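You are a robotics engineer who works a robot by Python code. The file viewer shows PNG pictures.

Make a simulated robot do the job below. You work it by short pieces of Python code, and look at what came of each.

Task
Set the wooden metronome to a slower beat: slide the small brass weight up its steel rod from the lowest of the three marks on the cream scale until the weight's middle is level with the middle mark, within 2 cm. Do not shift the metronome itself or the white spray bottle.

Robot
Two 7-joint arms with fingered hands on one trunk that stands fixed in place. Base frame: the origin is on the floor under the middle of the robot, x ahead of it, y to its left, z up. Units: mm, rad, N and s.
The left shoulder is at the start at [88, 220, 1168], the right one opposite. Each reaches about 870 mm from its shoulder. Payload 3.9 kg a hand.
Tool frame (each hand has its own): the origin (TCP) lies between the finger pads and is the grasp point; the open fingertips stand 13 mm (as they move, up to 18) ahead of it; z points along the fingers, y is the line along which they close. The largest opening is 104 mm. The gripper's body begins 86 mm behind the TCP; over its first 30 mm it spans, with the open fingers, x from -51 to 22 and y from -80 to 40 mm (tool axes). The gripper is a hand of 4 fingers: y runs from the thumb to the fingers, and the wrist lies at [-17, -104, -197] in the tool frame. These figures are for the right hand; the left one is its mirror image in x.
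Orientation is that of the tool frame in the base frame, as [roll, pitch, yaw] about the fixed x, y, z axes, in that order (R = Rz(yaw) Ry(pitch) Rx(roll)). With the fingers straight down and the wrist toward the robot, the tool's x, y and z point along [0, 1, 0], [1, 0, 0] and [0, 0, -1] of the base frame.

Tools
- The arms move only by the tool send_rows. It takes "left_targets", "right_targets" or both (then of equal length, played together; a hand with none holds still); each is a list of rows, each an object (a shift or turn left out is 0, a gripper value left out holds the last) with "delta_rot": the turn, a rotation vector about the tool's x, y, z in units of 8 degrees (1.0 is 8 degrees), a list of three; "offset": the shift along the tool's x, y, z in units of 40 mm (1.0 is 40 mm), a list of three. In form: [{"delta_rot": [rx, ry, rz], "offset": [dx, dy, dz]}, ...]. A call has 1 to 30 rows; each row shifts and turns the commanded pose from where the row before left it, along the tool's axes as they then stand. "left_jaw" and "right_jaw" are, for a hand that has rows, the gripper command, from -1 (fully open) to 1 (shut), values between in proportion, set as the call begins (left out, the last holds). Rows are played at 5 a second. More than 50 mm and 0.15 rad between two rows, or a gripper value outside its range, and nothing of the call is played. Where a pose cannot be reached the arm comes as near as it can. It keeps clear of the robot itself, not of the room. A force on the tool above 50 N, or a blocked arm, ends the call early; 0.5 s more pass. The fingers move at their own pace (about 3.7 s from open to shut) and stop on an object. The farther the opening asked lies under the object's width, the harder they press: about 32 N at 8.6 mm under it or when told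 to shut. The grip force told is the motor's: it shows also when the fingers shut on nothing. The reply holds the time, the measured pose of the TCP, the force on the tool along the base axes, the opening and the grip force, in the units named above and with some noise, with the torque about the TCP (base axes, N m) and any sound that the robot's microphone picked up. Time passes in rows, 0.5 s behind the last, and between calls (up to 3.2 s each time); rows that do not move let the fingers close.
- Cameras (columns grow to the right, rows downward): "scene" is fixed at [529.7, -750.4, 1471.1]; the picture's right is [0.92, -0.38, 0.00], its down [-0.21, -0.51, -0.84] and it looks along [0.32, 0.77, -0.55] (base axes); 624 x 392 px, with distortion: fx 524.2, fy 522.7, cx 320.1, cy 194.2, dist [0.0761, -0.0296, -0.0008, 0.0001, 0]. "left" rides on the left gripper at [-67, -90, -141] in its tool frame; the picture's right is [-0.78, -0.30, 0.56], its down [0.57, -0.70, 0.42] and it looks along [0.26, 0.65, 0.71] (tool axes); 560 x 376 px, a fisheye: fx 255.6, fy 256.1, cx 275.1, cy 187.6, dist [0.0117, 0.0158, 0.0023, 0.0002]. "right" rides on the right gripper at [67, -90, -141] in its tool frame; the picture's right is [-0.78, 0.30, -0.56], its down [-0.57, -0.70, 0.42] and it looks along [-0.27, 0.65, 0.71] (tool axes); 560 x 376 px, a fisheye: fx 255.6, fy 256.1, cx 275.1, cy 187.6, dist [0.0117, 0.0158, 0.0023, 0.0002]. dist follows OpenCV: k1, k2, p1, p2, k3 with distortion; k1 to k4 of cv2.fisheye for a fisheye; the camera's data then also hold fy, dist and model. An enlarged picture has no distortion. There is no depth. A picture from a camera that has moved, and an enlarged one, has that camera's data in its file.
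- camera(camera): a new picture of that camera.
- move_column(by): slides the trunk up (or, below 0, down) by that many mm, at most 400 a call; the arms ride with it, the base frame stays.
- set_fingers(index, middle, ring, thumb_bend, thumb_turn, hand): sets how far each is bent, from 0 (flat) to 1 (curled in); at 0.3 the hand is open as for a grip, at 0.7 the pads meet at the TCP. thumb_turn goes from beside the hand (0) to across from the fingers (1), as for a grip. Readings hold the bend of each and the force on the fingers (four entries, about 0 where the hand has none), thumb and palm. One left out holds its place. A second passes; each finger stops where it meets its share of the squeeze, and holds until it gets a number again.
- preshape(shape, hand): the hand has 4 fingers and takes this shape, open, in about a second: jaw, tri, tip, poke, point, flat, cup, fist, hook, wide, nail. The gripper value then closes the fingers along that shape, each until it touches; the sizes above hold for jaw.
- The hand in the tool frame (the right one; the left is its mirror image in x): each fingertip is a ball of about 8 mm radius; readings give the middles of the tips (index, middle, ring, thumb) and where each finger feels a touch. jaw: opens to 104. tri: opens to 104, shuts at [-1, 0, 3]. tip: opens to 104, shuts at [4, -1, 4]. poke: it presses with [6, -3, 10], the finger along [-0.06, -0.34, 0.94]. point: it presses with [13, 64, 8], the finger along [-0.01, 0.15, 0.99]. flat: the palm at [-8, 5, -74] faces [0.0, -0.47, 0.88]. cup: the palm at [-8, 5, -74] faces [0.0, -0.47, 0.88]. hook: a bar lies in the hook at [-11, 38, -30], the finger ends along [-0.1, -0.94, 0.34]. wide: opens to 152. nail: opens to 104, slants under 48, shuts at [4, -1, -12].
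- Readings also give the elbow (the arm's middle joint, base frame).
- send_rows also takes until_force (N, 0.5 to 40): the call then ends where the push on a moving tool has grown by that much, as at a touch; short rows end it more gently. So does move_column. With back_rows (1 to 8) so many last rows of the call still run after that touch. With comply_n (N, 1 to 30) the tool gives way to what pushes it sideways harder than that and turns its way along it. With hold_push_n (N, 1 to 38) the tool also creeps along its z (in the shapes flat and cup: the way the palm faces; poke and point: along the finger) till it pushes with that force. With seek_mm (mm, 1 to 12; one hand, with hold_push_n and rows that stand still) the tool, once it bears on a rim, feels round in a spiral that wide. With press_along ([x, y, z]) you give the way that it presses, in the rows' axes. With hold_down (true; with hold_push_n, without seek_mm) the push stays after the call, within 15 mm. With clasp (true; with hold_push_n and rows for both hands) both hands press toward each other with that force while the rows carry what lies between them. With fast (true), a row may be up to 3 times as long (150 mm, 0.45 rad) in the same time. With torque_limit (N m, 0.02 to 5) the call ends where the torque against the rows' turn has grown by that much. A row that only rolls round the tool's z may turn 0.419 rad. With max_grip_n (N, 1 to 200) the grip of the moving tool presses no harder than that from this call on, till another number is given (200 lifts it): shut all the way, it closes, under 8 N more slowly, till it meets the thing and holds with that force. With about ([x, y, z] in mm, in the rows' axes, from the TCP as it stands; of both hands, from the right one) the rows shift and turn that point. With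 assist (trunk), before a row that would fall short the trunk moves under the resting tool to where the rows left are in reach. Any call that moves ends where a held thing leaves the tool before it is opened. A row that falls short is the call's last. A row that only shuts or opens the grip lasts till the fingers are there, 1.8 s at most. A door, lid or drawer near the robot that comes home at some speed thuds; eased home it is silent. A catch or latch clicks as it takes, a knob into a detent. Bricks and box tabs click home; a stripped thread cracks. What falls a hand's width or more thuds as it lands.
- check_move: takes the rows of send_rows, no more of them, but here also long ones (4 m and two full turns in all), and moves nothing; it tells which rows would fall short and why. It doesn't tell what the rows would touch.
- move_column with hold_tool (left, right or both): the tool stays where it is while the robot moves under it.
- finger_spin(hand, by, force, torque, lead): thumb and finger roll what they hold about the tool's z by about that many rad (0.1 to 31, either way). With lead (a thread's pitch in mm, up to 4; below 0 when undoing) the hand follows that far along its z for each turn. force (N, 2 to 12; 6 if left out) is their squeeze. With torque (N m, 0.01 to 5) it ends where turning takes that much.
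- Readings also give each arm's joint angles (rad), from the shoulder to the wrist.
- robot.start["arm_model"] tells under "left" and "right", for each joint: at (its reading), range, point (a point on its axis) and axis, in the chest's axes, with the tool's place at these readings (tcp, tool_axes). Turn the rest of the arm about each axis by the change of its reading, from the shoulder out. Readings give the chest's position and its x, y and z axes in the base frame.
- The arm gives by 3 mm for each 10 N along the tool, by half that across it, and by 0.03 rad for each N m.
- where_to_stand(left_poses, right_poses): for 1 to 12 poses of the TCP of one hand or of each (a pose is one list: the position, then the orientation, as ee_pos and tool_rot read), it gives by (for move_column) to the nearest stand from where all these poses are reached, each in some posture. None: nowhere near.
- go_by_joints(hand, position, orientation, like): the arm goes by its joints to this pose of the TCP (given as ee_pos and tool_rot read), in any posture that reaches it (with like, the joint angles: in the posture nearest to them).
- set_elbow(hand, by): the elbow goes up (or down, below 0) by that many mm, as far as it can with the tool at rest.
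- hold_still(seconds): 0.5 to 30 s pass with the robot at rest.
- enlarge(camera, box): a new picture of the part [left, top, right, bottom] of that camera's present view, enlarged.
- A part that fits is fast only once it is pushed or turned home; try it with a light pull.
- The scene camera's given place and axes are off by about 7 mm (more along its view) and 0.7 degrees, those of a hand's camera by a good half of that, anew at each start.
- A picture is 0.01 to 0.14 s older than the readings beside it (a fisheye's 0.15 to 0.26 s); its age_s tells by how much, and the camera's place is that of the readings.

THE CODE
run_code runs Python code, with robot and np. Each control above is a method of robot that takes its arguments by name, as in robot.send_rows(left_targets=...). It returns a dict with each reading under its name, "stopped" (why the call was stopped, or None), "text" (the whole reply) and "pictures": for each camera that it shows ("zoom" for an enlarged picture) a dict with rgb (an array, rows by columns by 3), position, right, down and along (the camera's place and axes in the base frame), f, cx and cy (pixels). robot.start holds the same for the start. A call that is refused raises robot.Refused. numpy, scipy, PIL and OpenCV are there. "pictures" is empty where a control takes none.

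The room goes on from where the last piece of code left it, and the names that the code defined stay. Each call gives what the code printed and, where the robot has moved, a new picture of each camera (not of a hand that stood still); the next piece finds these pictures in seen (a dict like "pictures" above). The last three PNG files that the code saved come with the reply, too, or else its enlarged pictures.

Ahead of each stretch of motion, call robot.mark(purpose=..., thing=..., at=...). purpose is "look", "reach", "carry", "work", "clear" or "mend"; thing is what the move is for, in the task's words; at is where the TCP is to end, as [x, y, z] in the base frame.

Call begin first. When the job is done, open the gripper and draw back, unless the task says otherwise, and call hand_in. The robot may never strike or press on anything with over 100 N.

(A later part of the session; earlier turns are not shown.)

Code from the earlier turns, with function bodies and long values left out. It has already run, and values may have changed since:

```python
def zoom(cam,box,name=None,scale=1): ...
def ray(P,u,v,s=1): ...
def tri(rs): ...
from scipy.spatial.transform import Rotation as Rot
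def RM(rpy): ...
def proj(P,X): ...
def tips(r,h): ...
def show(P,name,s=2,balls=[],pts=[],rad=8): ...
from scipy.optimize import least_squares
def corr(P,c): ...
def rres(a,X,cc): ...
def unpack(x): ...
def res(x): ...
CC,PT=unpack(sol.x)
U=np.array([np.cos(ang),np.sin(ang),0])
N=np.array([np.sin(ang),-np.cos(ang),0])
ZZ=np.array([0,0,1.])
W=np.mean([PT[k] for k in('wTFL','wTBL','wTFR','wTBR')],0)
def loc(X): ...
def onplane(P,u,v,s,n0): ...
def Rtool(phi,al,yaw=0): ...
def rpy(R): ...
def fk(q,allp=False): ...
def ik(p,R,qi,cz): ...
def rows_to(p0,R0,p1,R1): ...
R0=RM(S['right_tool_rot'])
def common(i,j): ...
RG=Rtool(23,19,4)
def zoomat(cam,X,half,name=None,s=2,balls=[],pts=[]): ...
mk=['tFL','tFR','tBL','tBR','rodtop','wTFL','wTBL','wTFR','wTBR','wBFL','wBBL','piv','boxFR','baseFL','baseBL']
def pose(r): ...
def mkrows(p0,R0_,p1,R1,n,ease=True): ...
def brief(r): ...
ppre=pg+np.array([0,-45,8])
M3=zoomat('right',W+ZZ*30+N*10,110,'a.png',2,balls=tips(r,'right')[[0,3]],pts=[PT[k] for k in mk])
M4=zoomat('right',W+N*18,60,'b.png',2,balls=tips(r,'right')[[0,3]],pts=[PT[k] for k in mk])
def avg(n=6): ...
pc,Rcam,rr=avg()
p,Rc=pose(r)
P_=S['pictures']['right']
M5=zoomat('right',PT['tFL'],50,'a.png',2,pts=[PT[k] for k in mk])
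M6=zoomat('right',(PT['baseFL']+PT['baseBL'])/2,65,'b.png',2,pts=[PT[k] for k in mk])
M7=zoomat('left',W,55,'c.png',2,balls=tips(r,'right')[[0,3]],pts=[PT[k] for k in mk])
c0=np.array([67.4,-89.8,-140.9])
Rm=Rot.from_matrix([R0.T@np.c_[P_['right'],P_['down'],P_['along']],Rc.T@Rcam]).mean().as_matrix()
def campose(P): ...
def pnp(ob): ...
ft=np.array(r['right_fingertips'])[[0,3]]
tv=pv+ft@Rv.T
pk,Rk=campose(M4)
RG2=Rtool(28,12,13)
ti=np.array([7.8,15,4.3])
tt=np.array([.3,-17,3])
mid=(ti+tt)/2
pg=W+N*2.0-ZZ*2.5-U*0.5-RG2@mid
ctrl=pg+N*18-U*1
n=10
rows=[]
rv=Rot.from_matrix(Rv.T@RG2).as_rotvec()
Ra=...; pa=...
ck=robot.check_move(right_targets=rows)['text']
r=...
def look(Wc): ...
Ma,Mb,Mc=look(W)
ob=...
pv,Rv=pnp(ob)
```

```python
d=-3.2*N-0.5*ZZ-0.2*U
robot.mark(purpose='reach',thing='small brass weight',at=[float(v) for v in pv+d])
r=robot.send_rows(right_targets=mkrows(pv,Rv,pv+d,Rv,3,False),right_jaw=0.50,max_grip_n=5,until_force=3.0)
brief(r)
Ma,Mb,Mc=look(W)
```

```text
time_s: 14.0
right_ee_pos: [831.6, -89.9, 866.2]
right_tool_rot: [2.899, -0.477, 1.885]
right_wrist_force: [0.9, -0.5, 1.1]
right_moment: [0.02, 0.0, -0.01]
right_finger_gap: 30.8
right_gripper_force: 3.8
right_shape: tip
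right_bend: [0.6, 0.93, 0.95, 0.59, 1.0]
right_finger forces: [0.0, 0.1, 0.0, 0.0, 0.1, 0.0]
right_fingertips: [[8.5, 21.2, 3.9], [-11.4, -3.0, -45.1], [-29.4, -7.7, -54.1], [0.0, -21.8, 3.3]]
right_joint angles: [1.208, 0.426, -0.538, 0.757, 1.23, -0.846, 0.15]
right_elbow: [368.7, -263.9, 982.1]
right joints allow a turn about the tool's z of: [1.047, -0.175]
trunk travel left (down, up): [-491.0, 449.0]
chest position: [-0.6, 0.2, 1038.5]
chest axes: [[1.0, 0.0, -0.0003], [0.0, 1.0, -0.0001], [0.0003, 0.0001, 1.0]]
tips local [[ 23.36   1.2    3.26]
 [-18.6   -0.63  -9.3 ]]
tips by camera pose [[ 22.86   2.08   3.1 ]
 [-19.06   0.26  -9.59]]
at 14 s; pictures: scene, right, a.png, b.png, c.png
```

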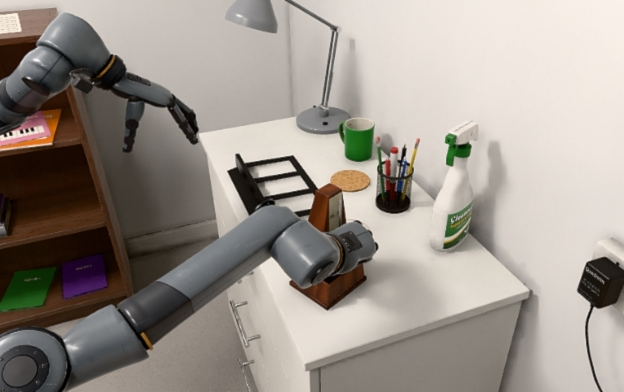

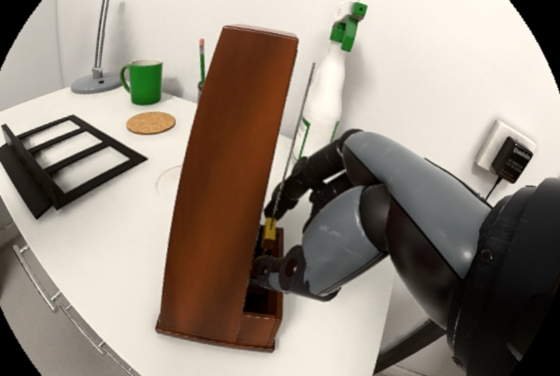

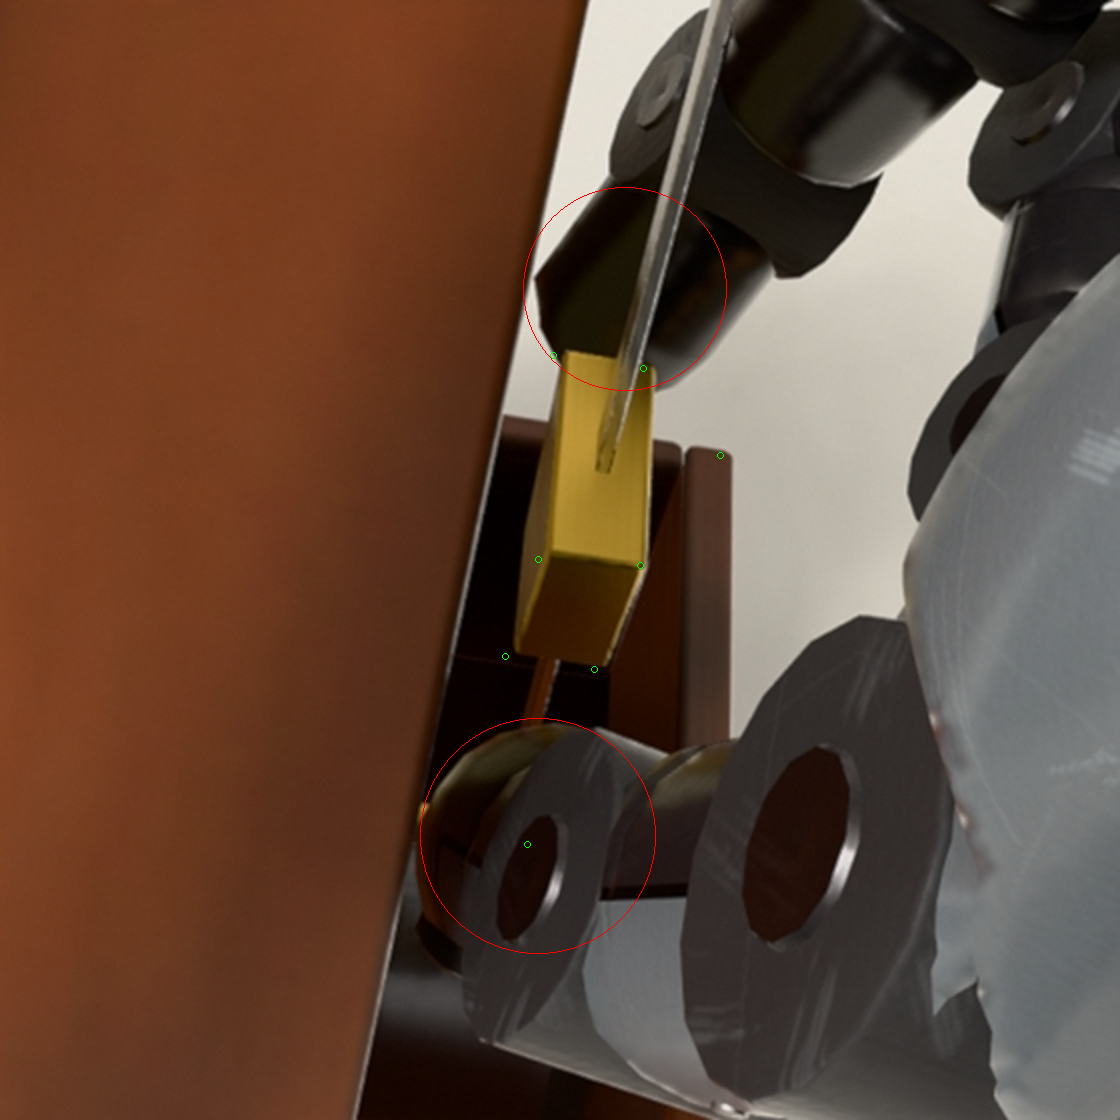

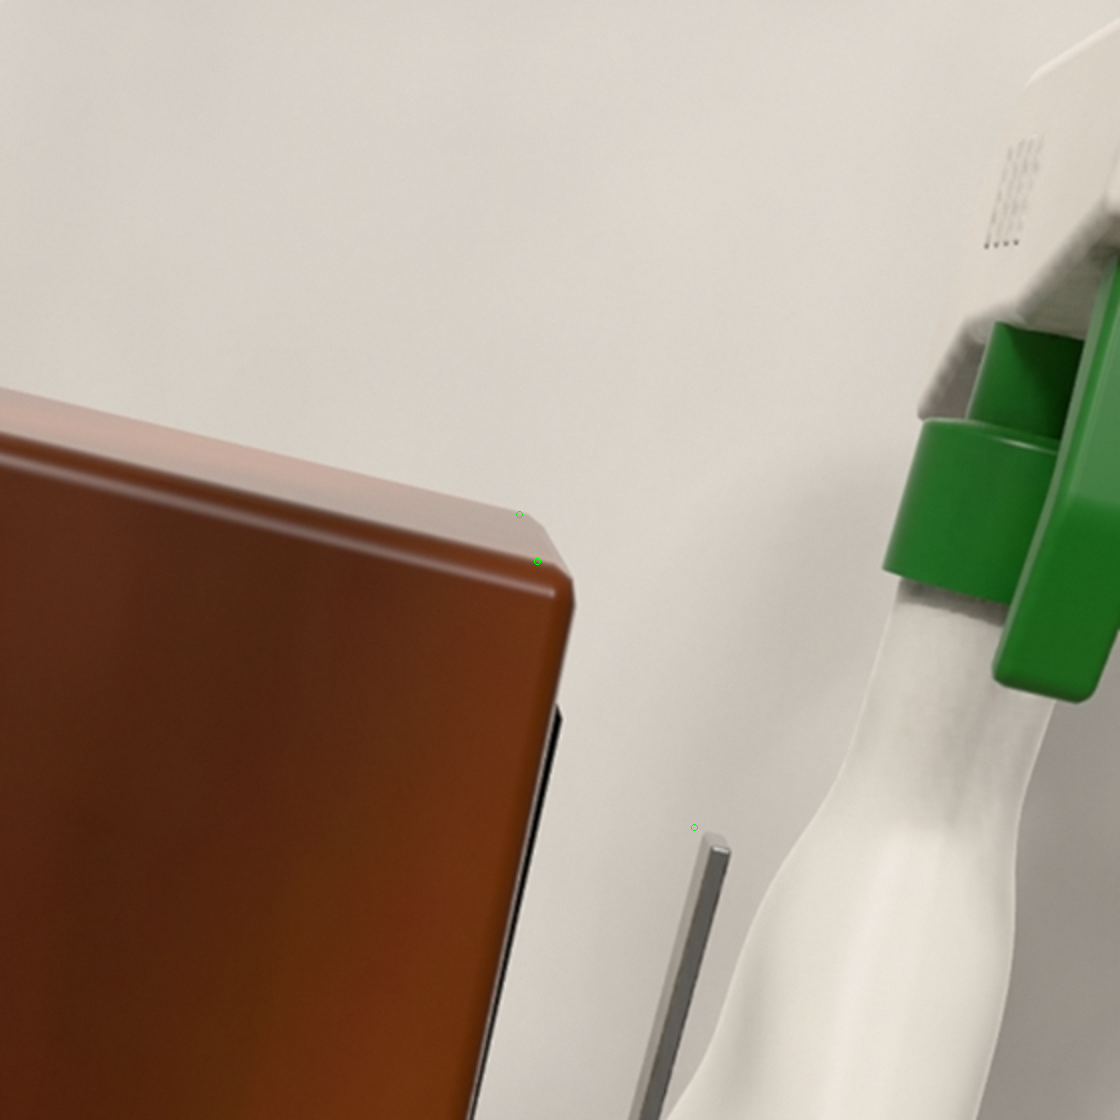

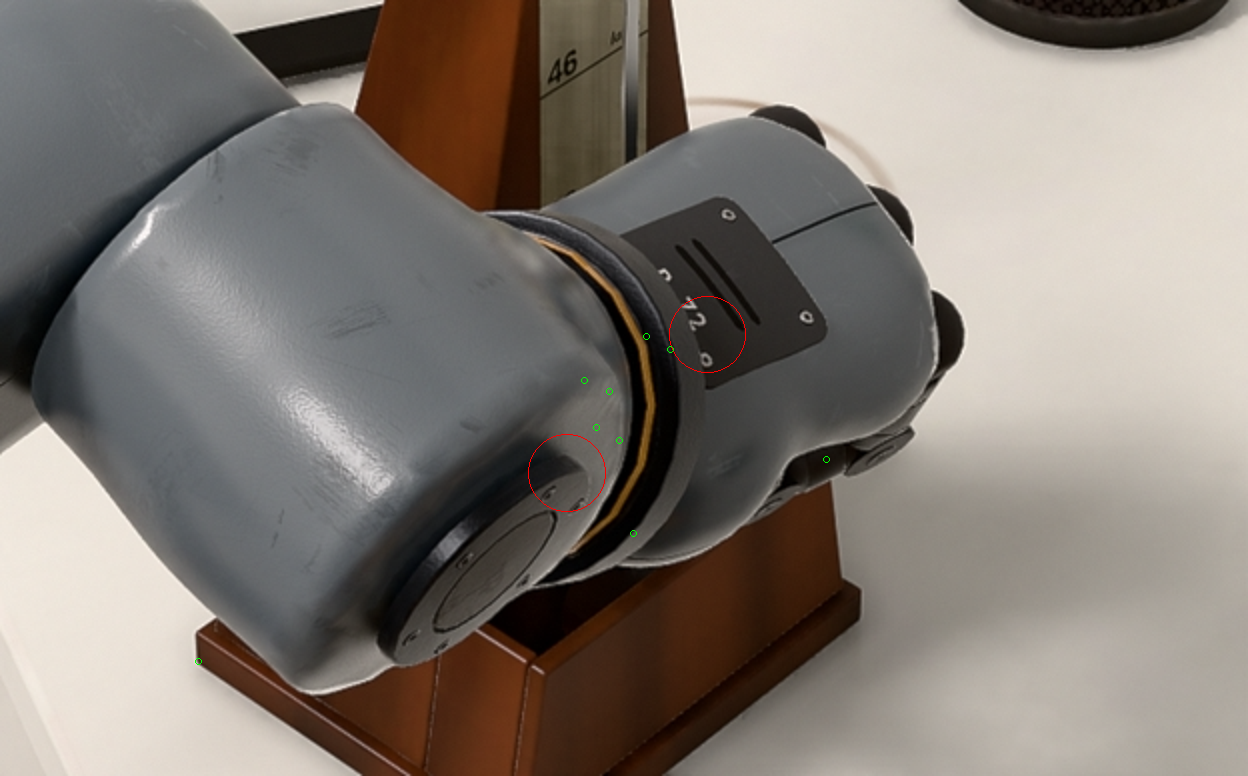

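```python
robot.mark(purpose='work',thing='small brass weight',at=[831.5,-90.0,912.0])
r=robot.send_rows(right_targets=[{},{}],right_jaw=1,max_grip_n=5)
brief(r)
Ma,Mb,Mc=look(W)
```

```text
time_s: 15.9
right_ee_pos: [831.4, -89.7, 866.2]
right_tool_rot: [2.901, -0.478, 1.884]
right_wrist_force: [0.1, 0.0, -0.5]
right_mean force: [-0.25, -0.01, 0.07]
right_moment: [-0.02, 0.01, 0.02]
right_finger_gap: 14.9
right_gripper_force: 4.8
right_shape: tip
right_bend: [0.66, 0.97, 0.99, 0.64, 1.0]
right_finger forces: [3.0, 0.1, 0.1, 0.0, 3.8, 0.0]
right_fingertips: [[8.1, 13.6, 3.9], [-10.4, -3.2, -51.9], [-30.2, -7.9, -60.0], [0.2, -13.0, 1.8]]
right_touch: [[8.3, 8.0, 0.8], -, -, [1.3, -7.7, 2.6]]
right_joint angles: [1.208, 0.426, -0.538, 0.757, 1.229, -0.846, 0.15]
right_elbow: [368.7, -263.9, 982.1]
right joints allow a turn about the tool's z of: [1.047, -0.175]
trunk travel left (down, up): [-491.0, 449.0]
chest position: [-0.7, 0.2, 1038.5]
chest axes: [[1.0, 0.0, -0.0002], [0.0, 1.0, -0.0001], [0.0002, 0.0001, 1.0]]
tips local [[ 15.99  -0.4    1.44]
 [-10.75   1.51  -6.01]]
tips by camera pose [[ 15.5    0.45   1.28]
 [-11.21   2.37  -6.28]]
at 16 s; pictures: scene, right, a.png, b.png, c.png
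```

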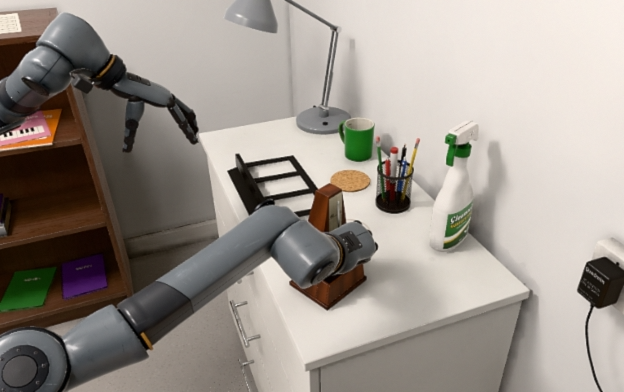

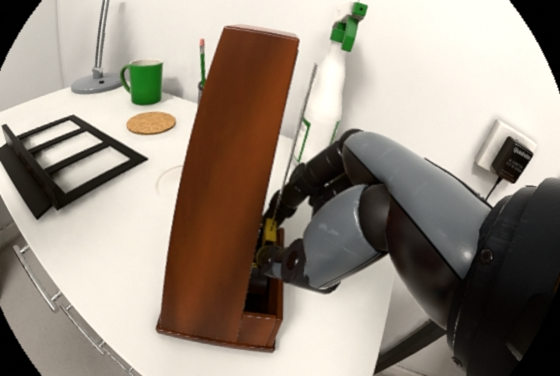

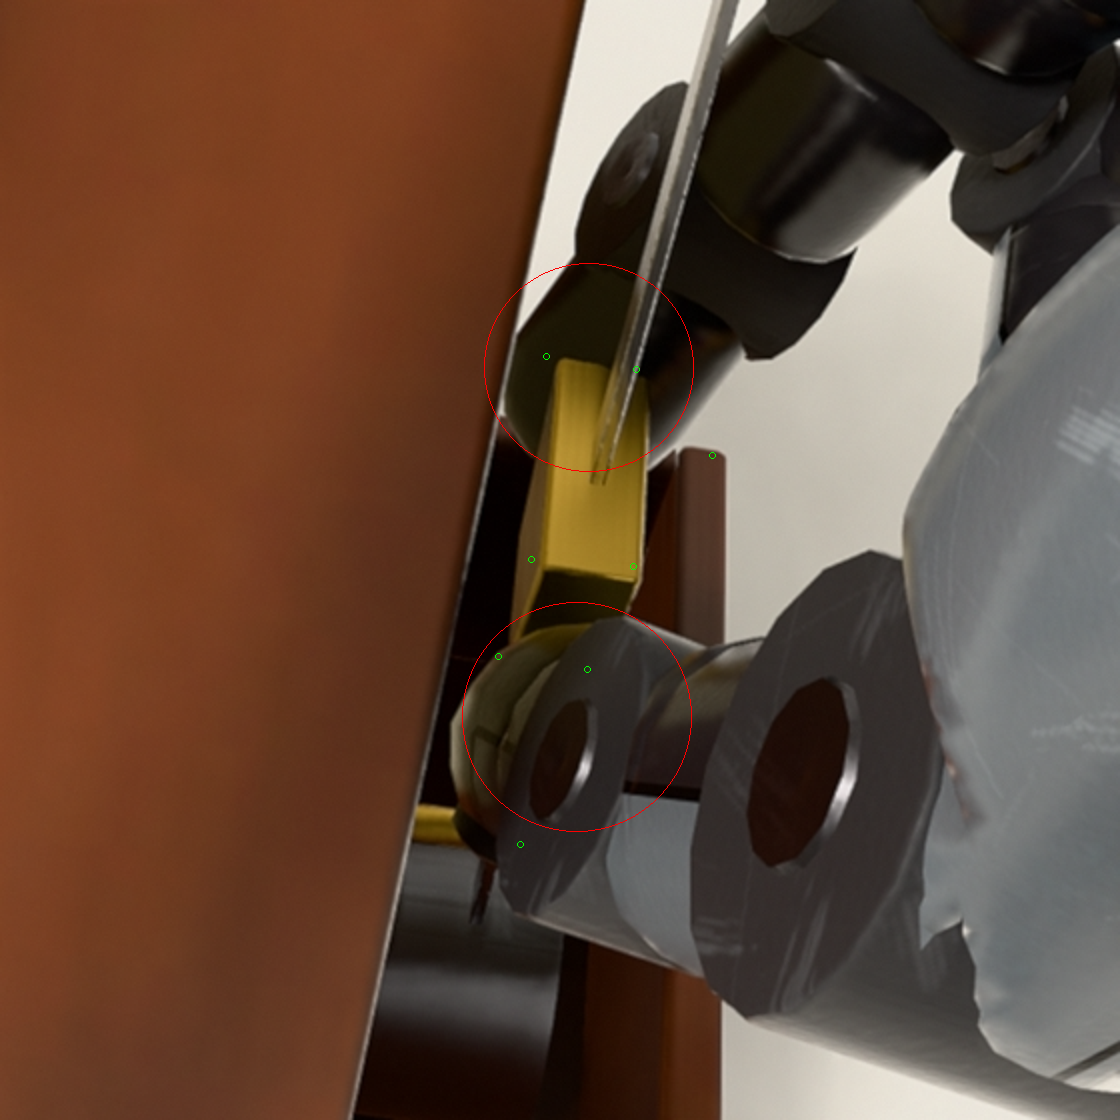

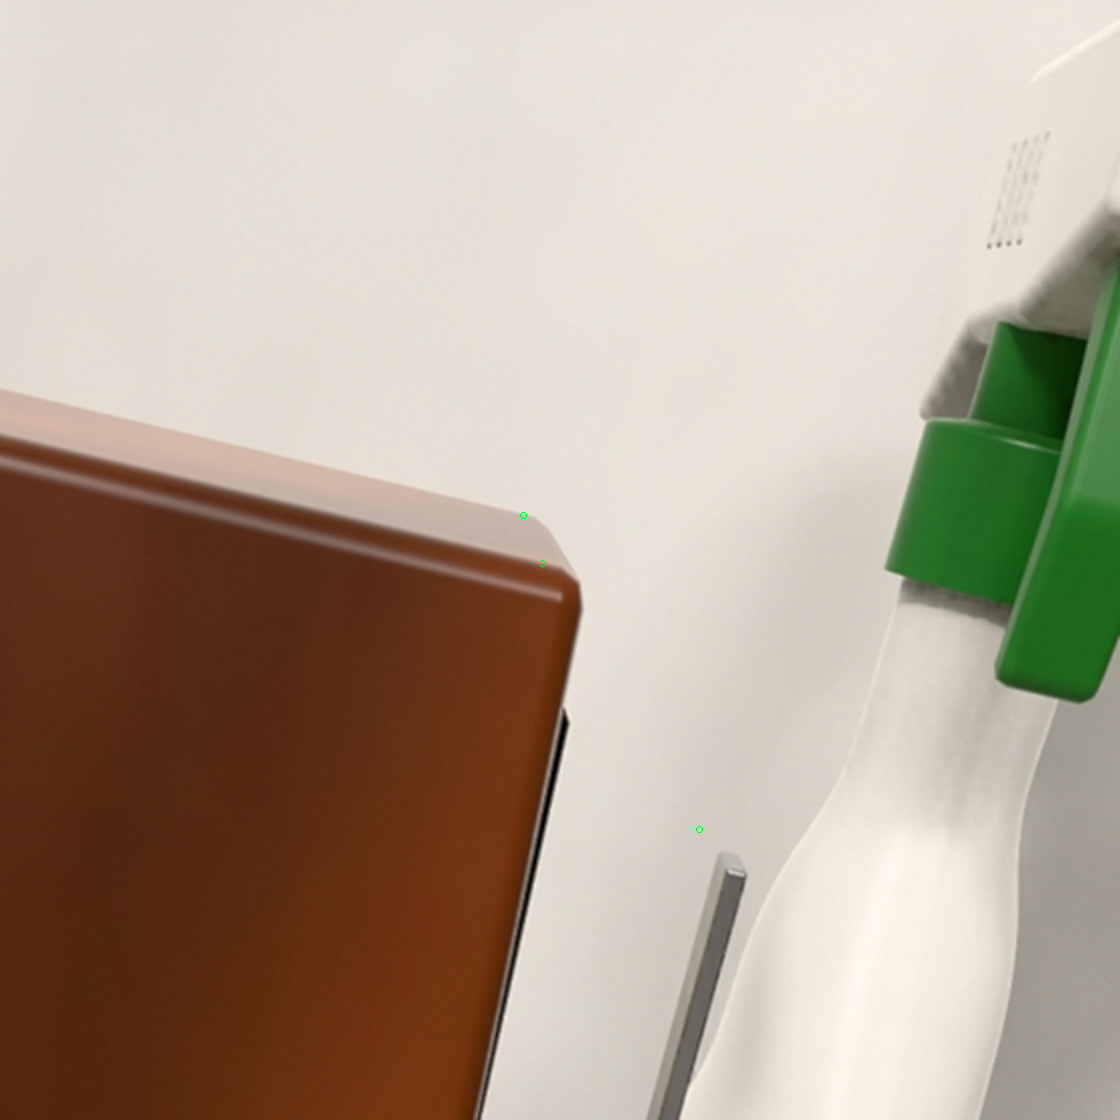

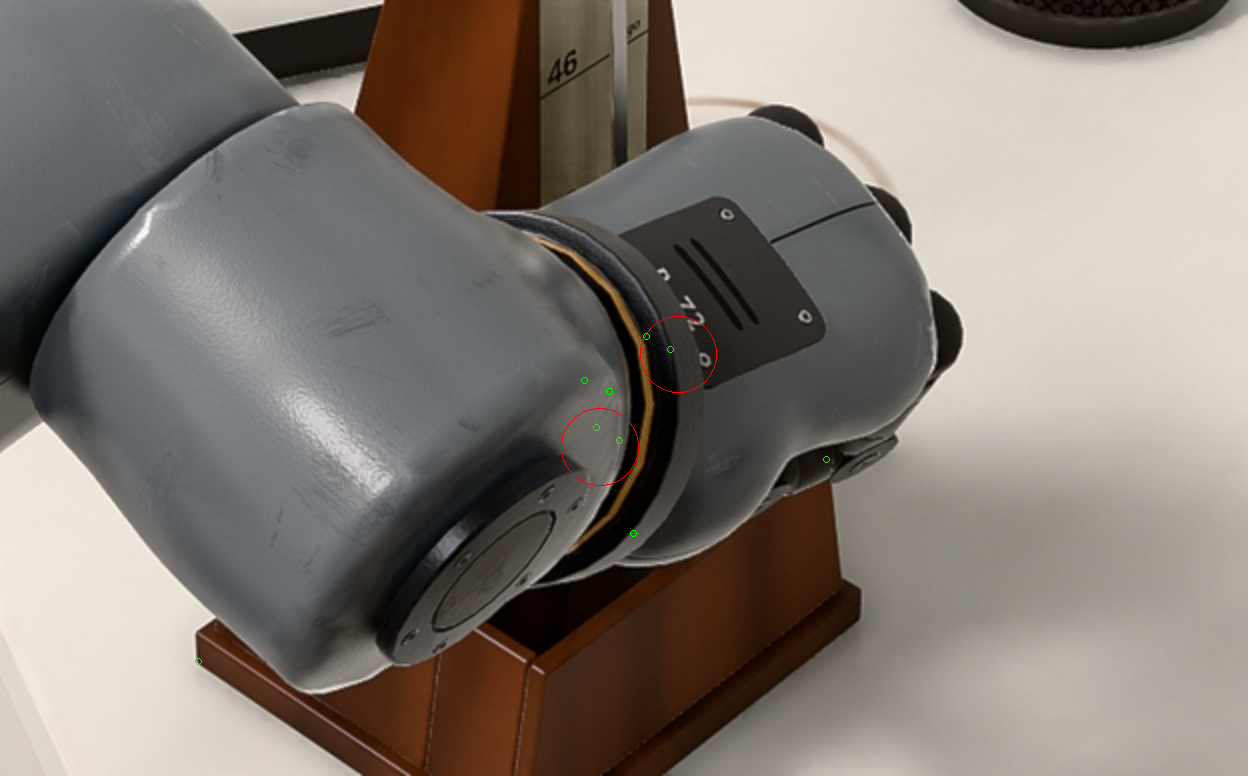

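```python
p,Rc=pose(r);pgrip=p.copy()
r=robot.send_rows(right_targets=mkrows(p,Rc,p+ZZ*16+U*0.4+N*0.2,Rc,6,False),until_force=4.5)
brief(r)
Ma,Mb,Mc=look(W+ZZ*16)
```

```text
time_s: 17.5
right_ee_pos: [830.9, -90.2, 882.9]
right_tool_rot: [2.899, -0.477, 1.885]
right_wrist_force: [-0.2, 1.3, 0.3]
right_moment: [-0.04, 0.03, -0.01]
right_finger_gap: 13.5
right_gripper_force: 4.6
right_shape: tip
right_bend: [0.66, 0.99, 1.0, 0.65, 1.0]
right_finger forces: [3.2, 0.0, 0.0, 0.1, 3.8, 0.0]
right_fingertips: [[8.1, 13.6, 3.9], [-10.7, -3.0, -55.5], [-30.4, -6.8, -61.4], [-0.3, -14.5, 2.9]]
right_touch: [[8.0, 8.1, 0.3], -, -, [0.8, -8.1, 2.9]]
right_joint angles: [1.222, 0.438, -0.534, 0.777, 1.222, -0.871, 0.175]
right_elbow: [368.8, -266.8, 986.4]
right joints allow a turn about the tool's z of: [1.047, -0.175]
trunk travel left (down, up): [-491.0, 449.0]
chest position: [-0.7, 0.3, 1038.5]
chest axes: [[1.0, 0.0001, -0.0002], [-0.0001, 1.0, -0.0002], [0.0002, 0.0002, 1.0]]
tips local [[ 15.32  -0.16  18.16]
 [-12.57   1.41   9.17]]
tips by camera pose [[ 15.99  -0.41  18.16]
 [-11.86   1.18   9.07]]
at 17 s; pictures: scene, right, a.png, b.png, c.png
```

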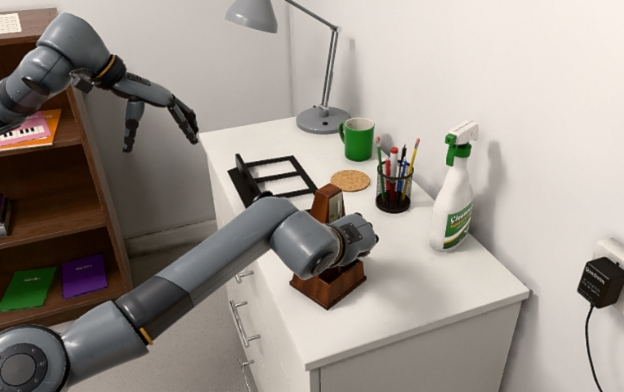

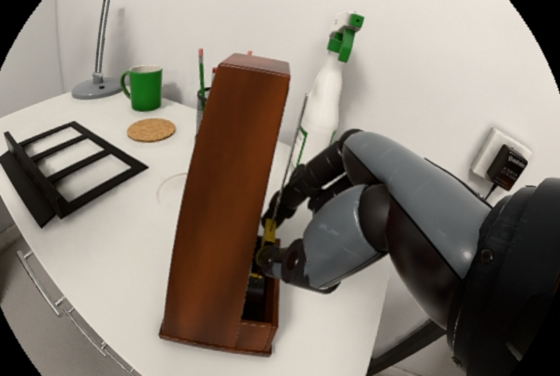

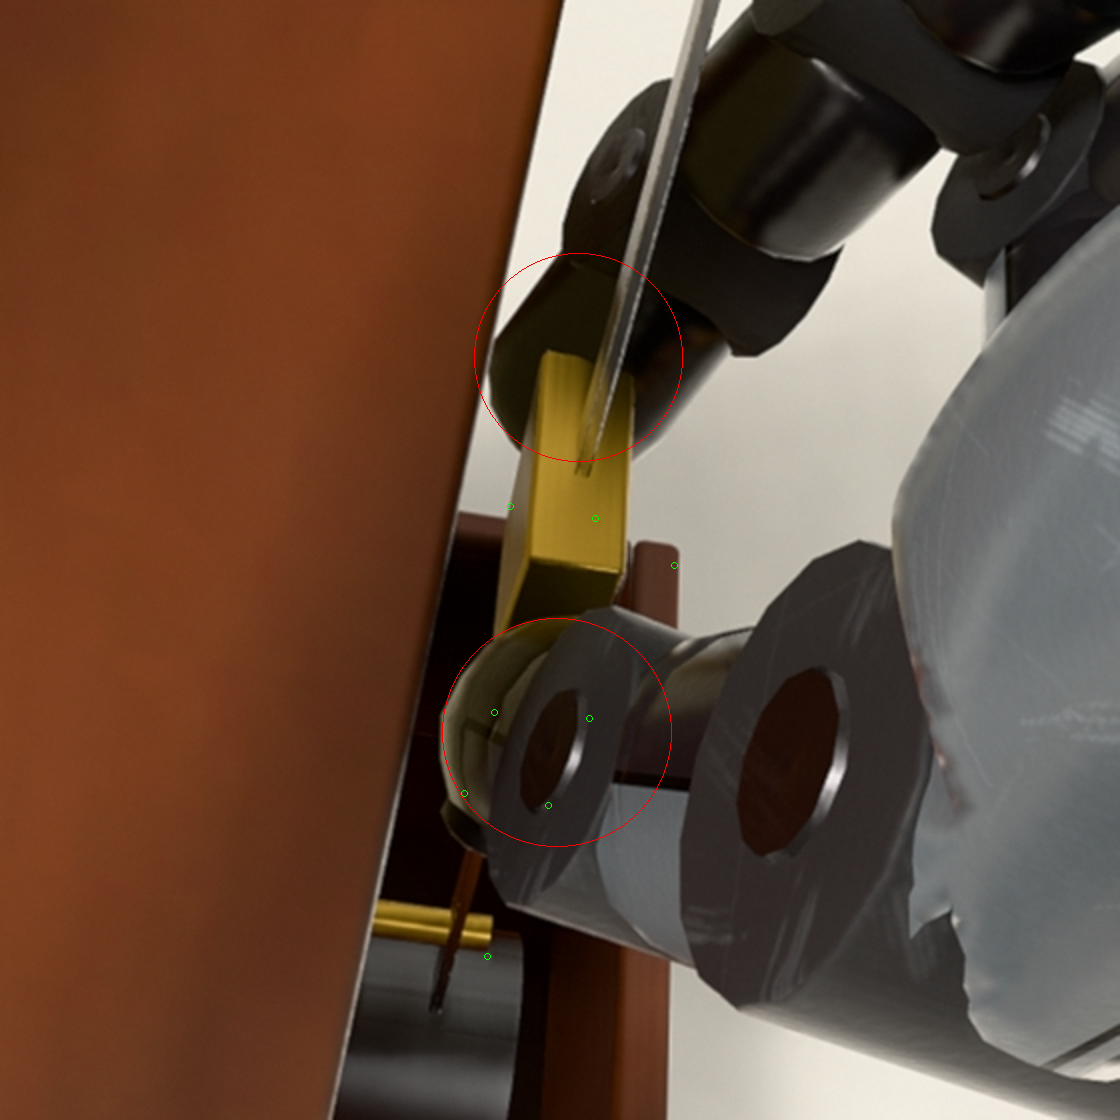

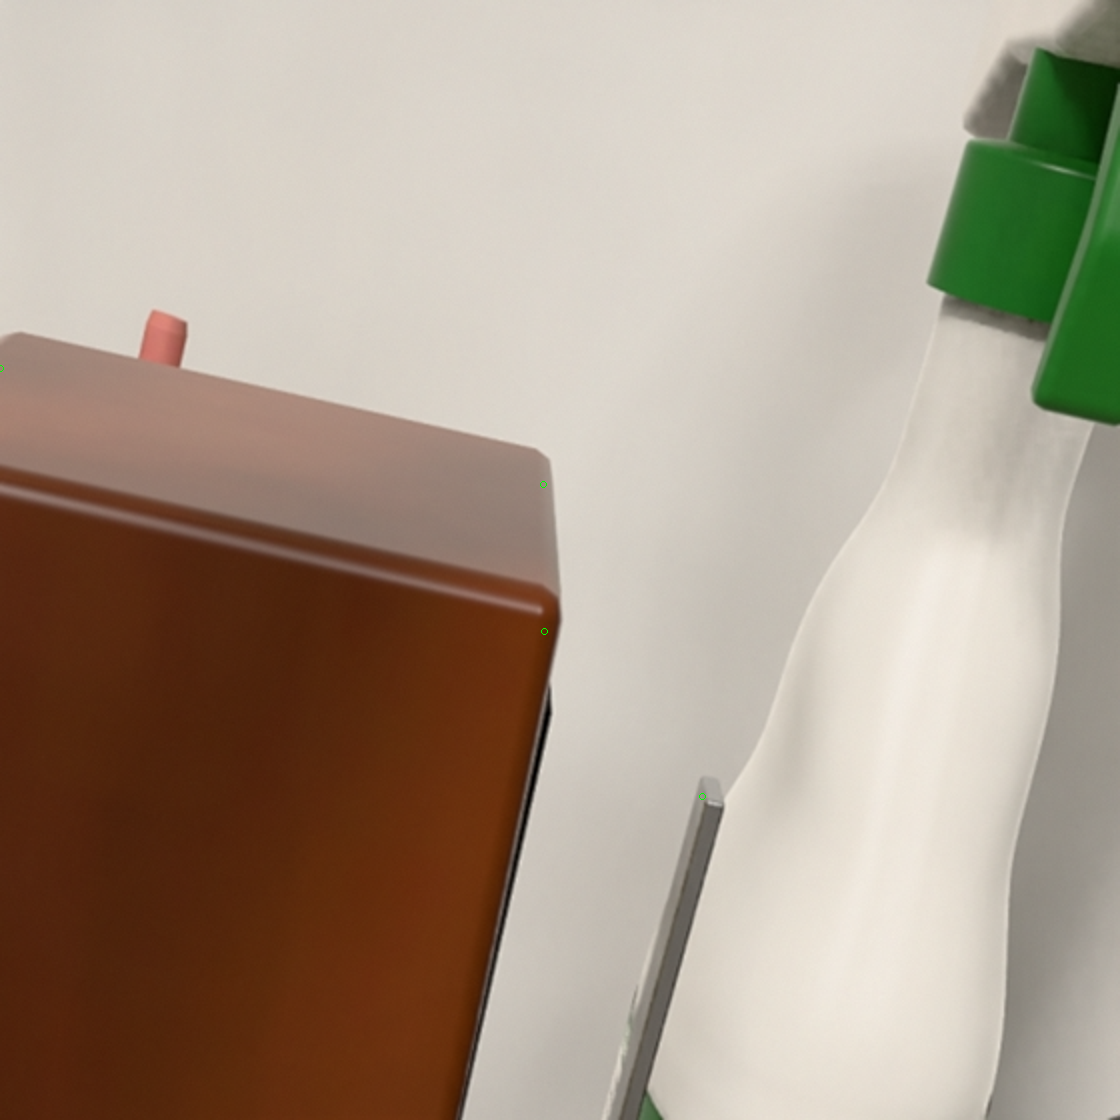

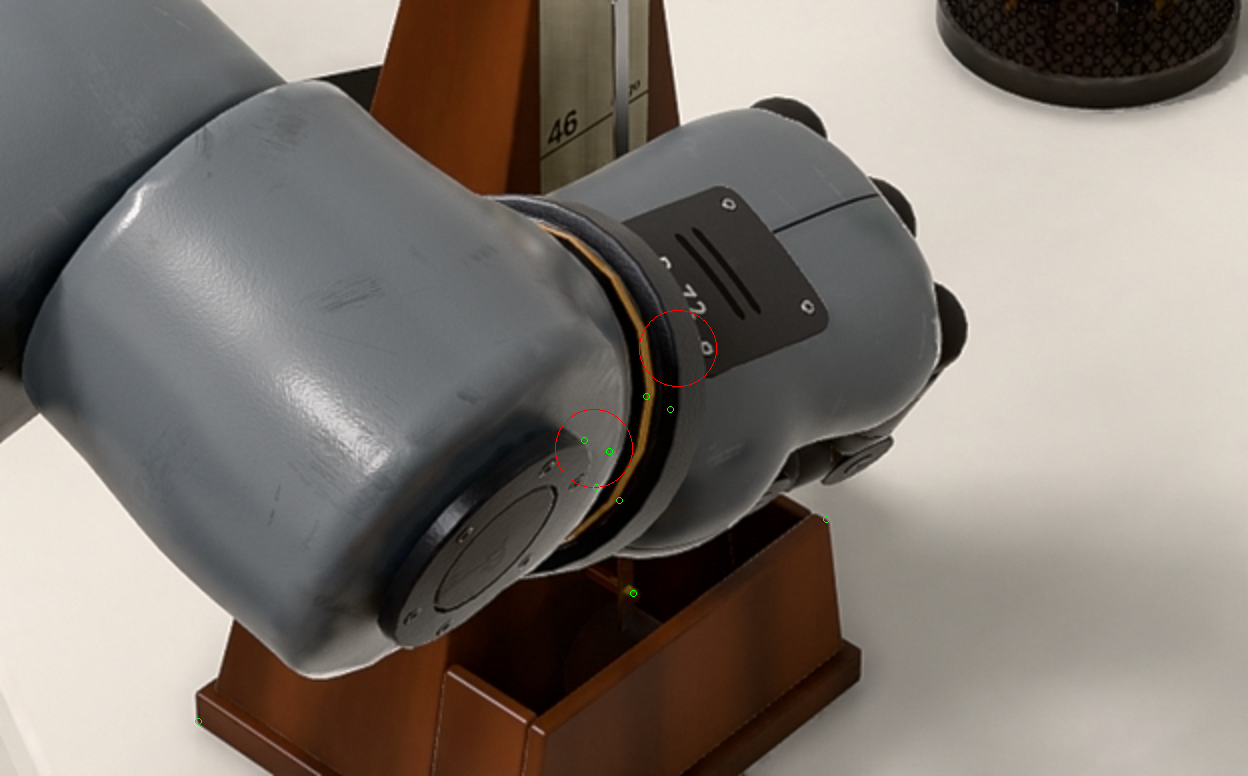

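```python
p,Rc=pose(r)
r=robot.send_rows(right_targets=mkrows(p,Rc,p+ZZ*30+U*0.8+N*0.1,Rc,9,False),until_force=4.5)
brief(r)
mk0=list(mk)
for k in ('wTFL','wTBL','wTFR','wTBR'): PT[k+'2']=PT[k]+ZZ*46
mk=[k for k in mk0 if k[0]!='w']+['wTFL2','wTBL2','wTFR2','wTBR2']
Ma,Mb,Mc=look(W+ZZ*46)
```

```text
time_s: 19.8
right_ee_pos: [831.7, -92.1, 913.5]
right_tool_rot: [2.901, -0.478, 1.884]
right_wrist_force: [-0.8, 0.7, -0.5]
right_moment: [-0.01, 0.02, -0.01]
right_finger_gap: 13.6
right_gripper_force: 4.9
right_shape: tip
right_bend: [0.66, 0.99, 1.0, 0.65, 1.0]
right_finger forces: [3.7, 0.0, 0.0, 0.0, 4.1, 0.0]
right_fingertips: [[8.1, 13.6, 3.9], [-10.7, -3.0, -55.5], [-30.6, -4.4, -62.5], [0.2, -15.0, 3.2]]
right_touch: [[8.1, 8.5, 0.1], -, -, [2.0, -8.8, 2.2]]
right_joint angles: [1.276, 0.463, -0.56, 0.768, 1.255, -0.901, 0.195]
right_elbow: [373.5, -266.5, 1005.3]
right joints allow a turn about the tool's z of: [0.873, -0.175]
trunk travel left (down, up): [-491.0, 449.0]
chest position: [-0.7, 0.1, 1038.5]
chest axes: [[1.0, 0.0, -0.0002], [0.0, 1.0, 0.0], [0.0002, 0.0, 1.0]]
tips local [[ 15.26   1.91  48.74]
 [-12.98   2.79  39.66]]
tips by camera pose [[ 16.45   2.68  47.84]
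 [-11.77   3.55  38.69]]
at 20 s; pictures: scene, right, a.png, b.png, c.png
```

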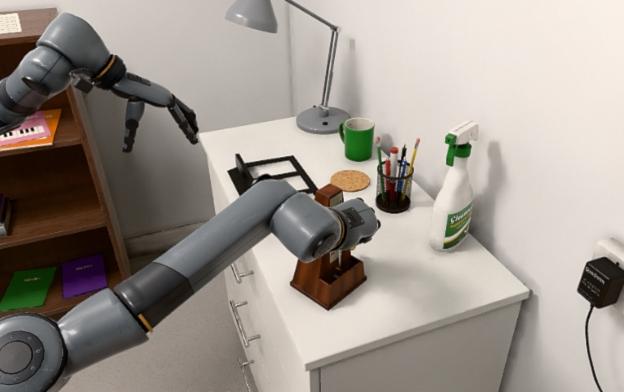

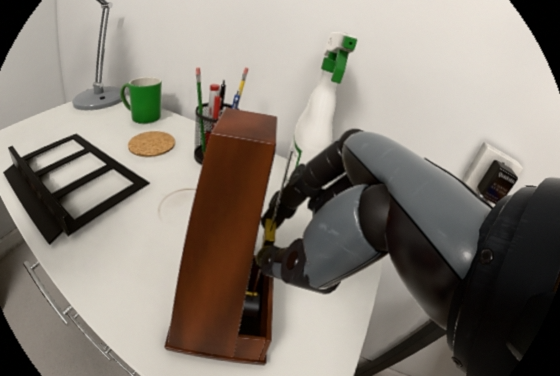

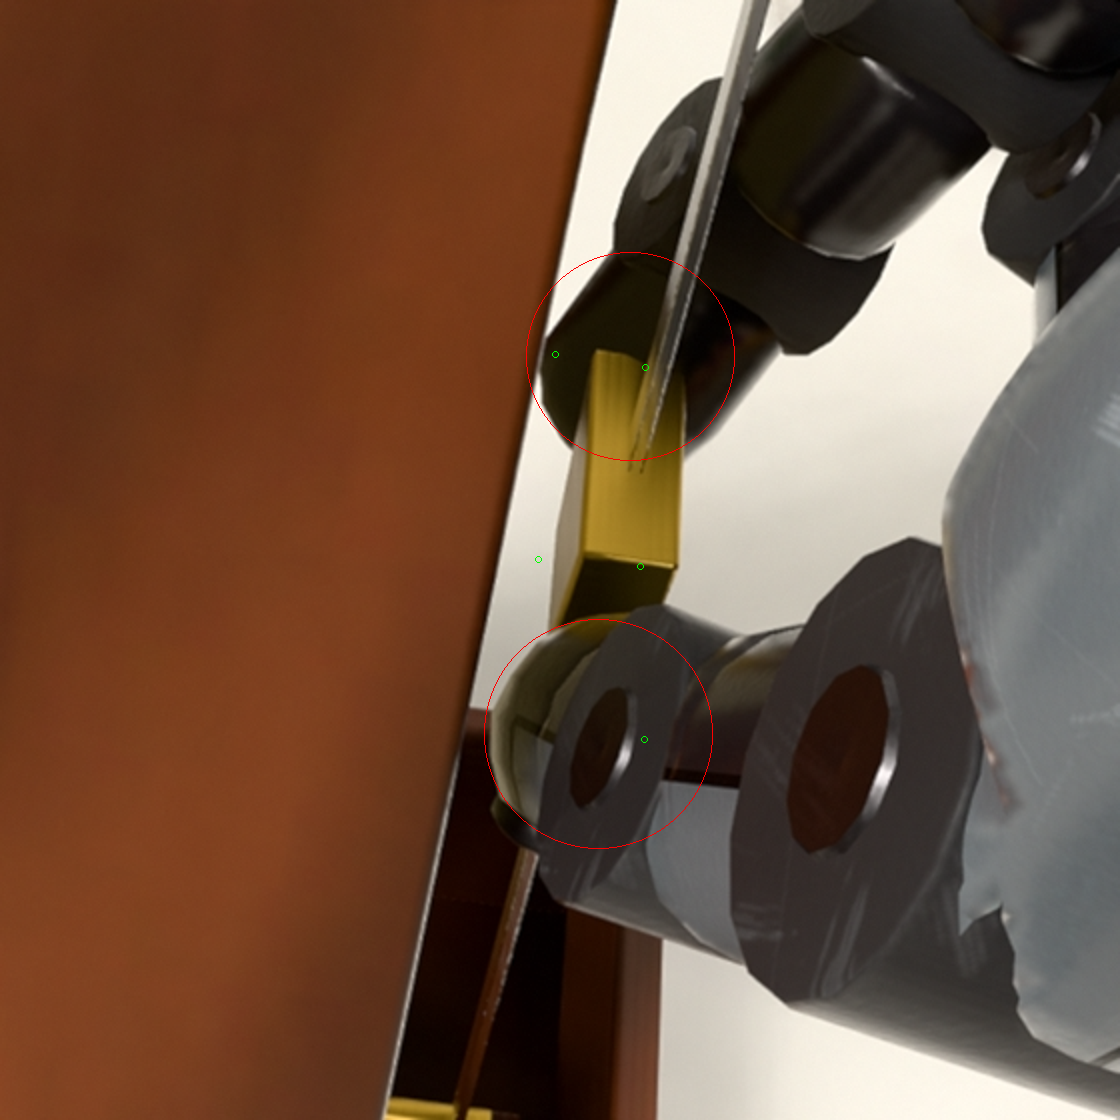

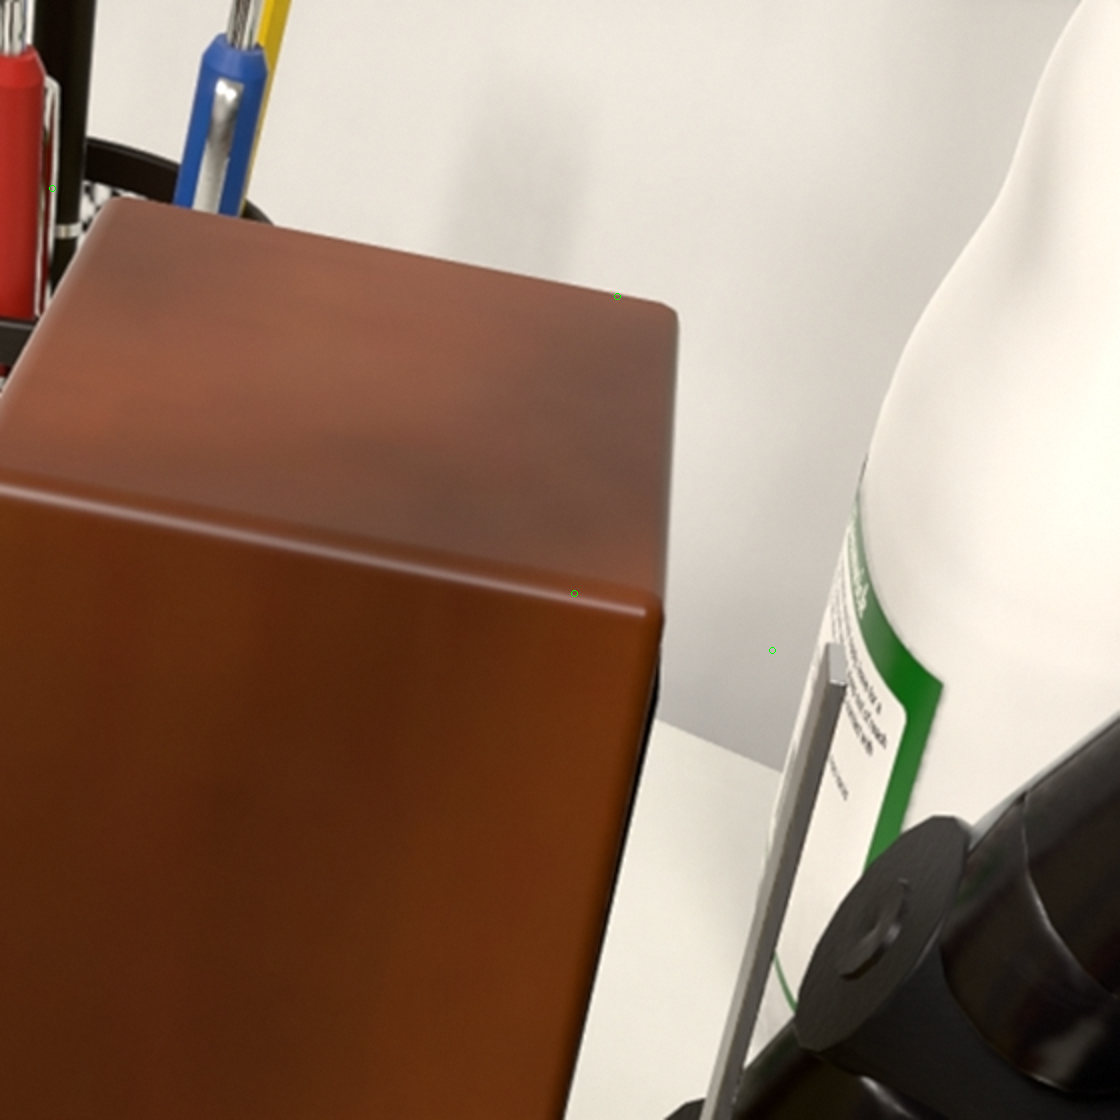

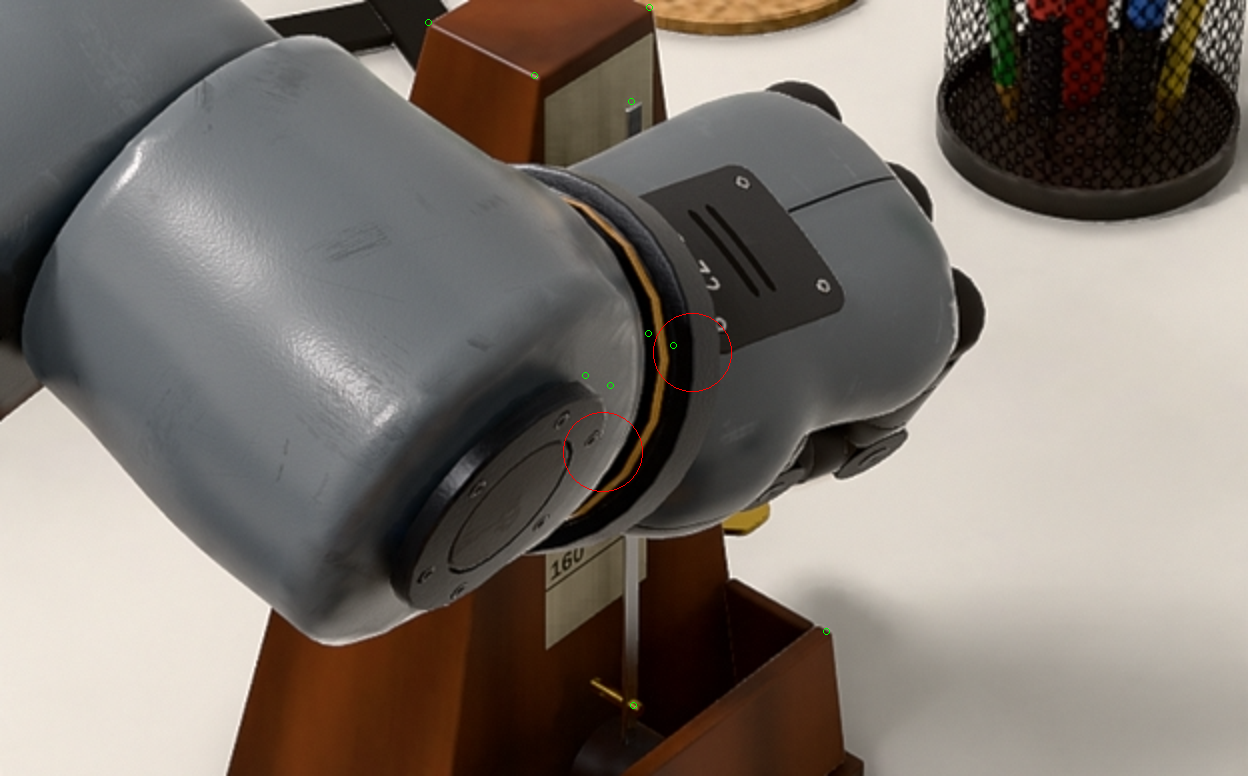

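```python
p,Rc=pose(r);pend=np.array([690.,-245,935])
robot.mark(purpose='clear',thing='small brass weight',at=list(pend))
r=robot.send_rows(right_targets=mkrows(p,Rc,p-N*0.9,Rc,1,False)+[{},{}],right_jaw=0.33)
brief(r)
Ma,Mb,Mc=look(W+ZZ*46)
```

```text
time_s: 21.6
right_ee_pos: [831.5, -90.9, 911.8]
right_tool_rot: [2.899, -0.477, 1.885]
right_wrist_force: [-0.5, -0.2, -0.5]
right_mean force: [-0.36, 0.29, 0.43]
right_moment: [-0.05, 0.02, 0.02]
right_finger_gap: 33.6
right_gripper_force: 0.0
right_shape: tip
right_bend: [0.57, 0.93, 0.95, 0.57, 1.0]
right_finger forces: [0.0, 0.0, 0.0, 0.0, 0.1, 0.1]
right_fingertips: [[8.6, 24.7, 4.1], [-10.4, -3.8, -45.6], [-30.1, -6.5, -53.4], [0.4, -26.2, 2.6]]
right_joint angles: [1.269, 0.464, -0.56, 0.78, 1.251, -0.899, 0.202]
right_elbow: [371.4, -268.6, 1003.4]
right joints allow a turn about the tool's z of: [0.873, -0.175]
trunk travel left (down, up): [-491.0, 449.0]
chest position: [-0.7, 0.2, 1038.5]
chest axes: [[1.0, 0.0, -0.0002], [0.0, 1.0, 0.0], [0.0002, 0.0, 1.0]]
tips local [[ 26.24   2.68  49.48]
 [-23.46  -0.8   36.15]]
tips by camera pose [[ 26.12   3.12  51.05]
 [-23.54  -0.35  37.56]]
at 22 s; pictures: scene, right, a.png, b.png, c.png
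```

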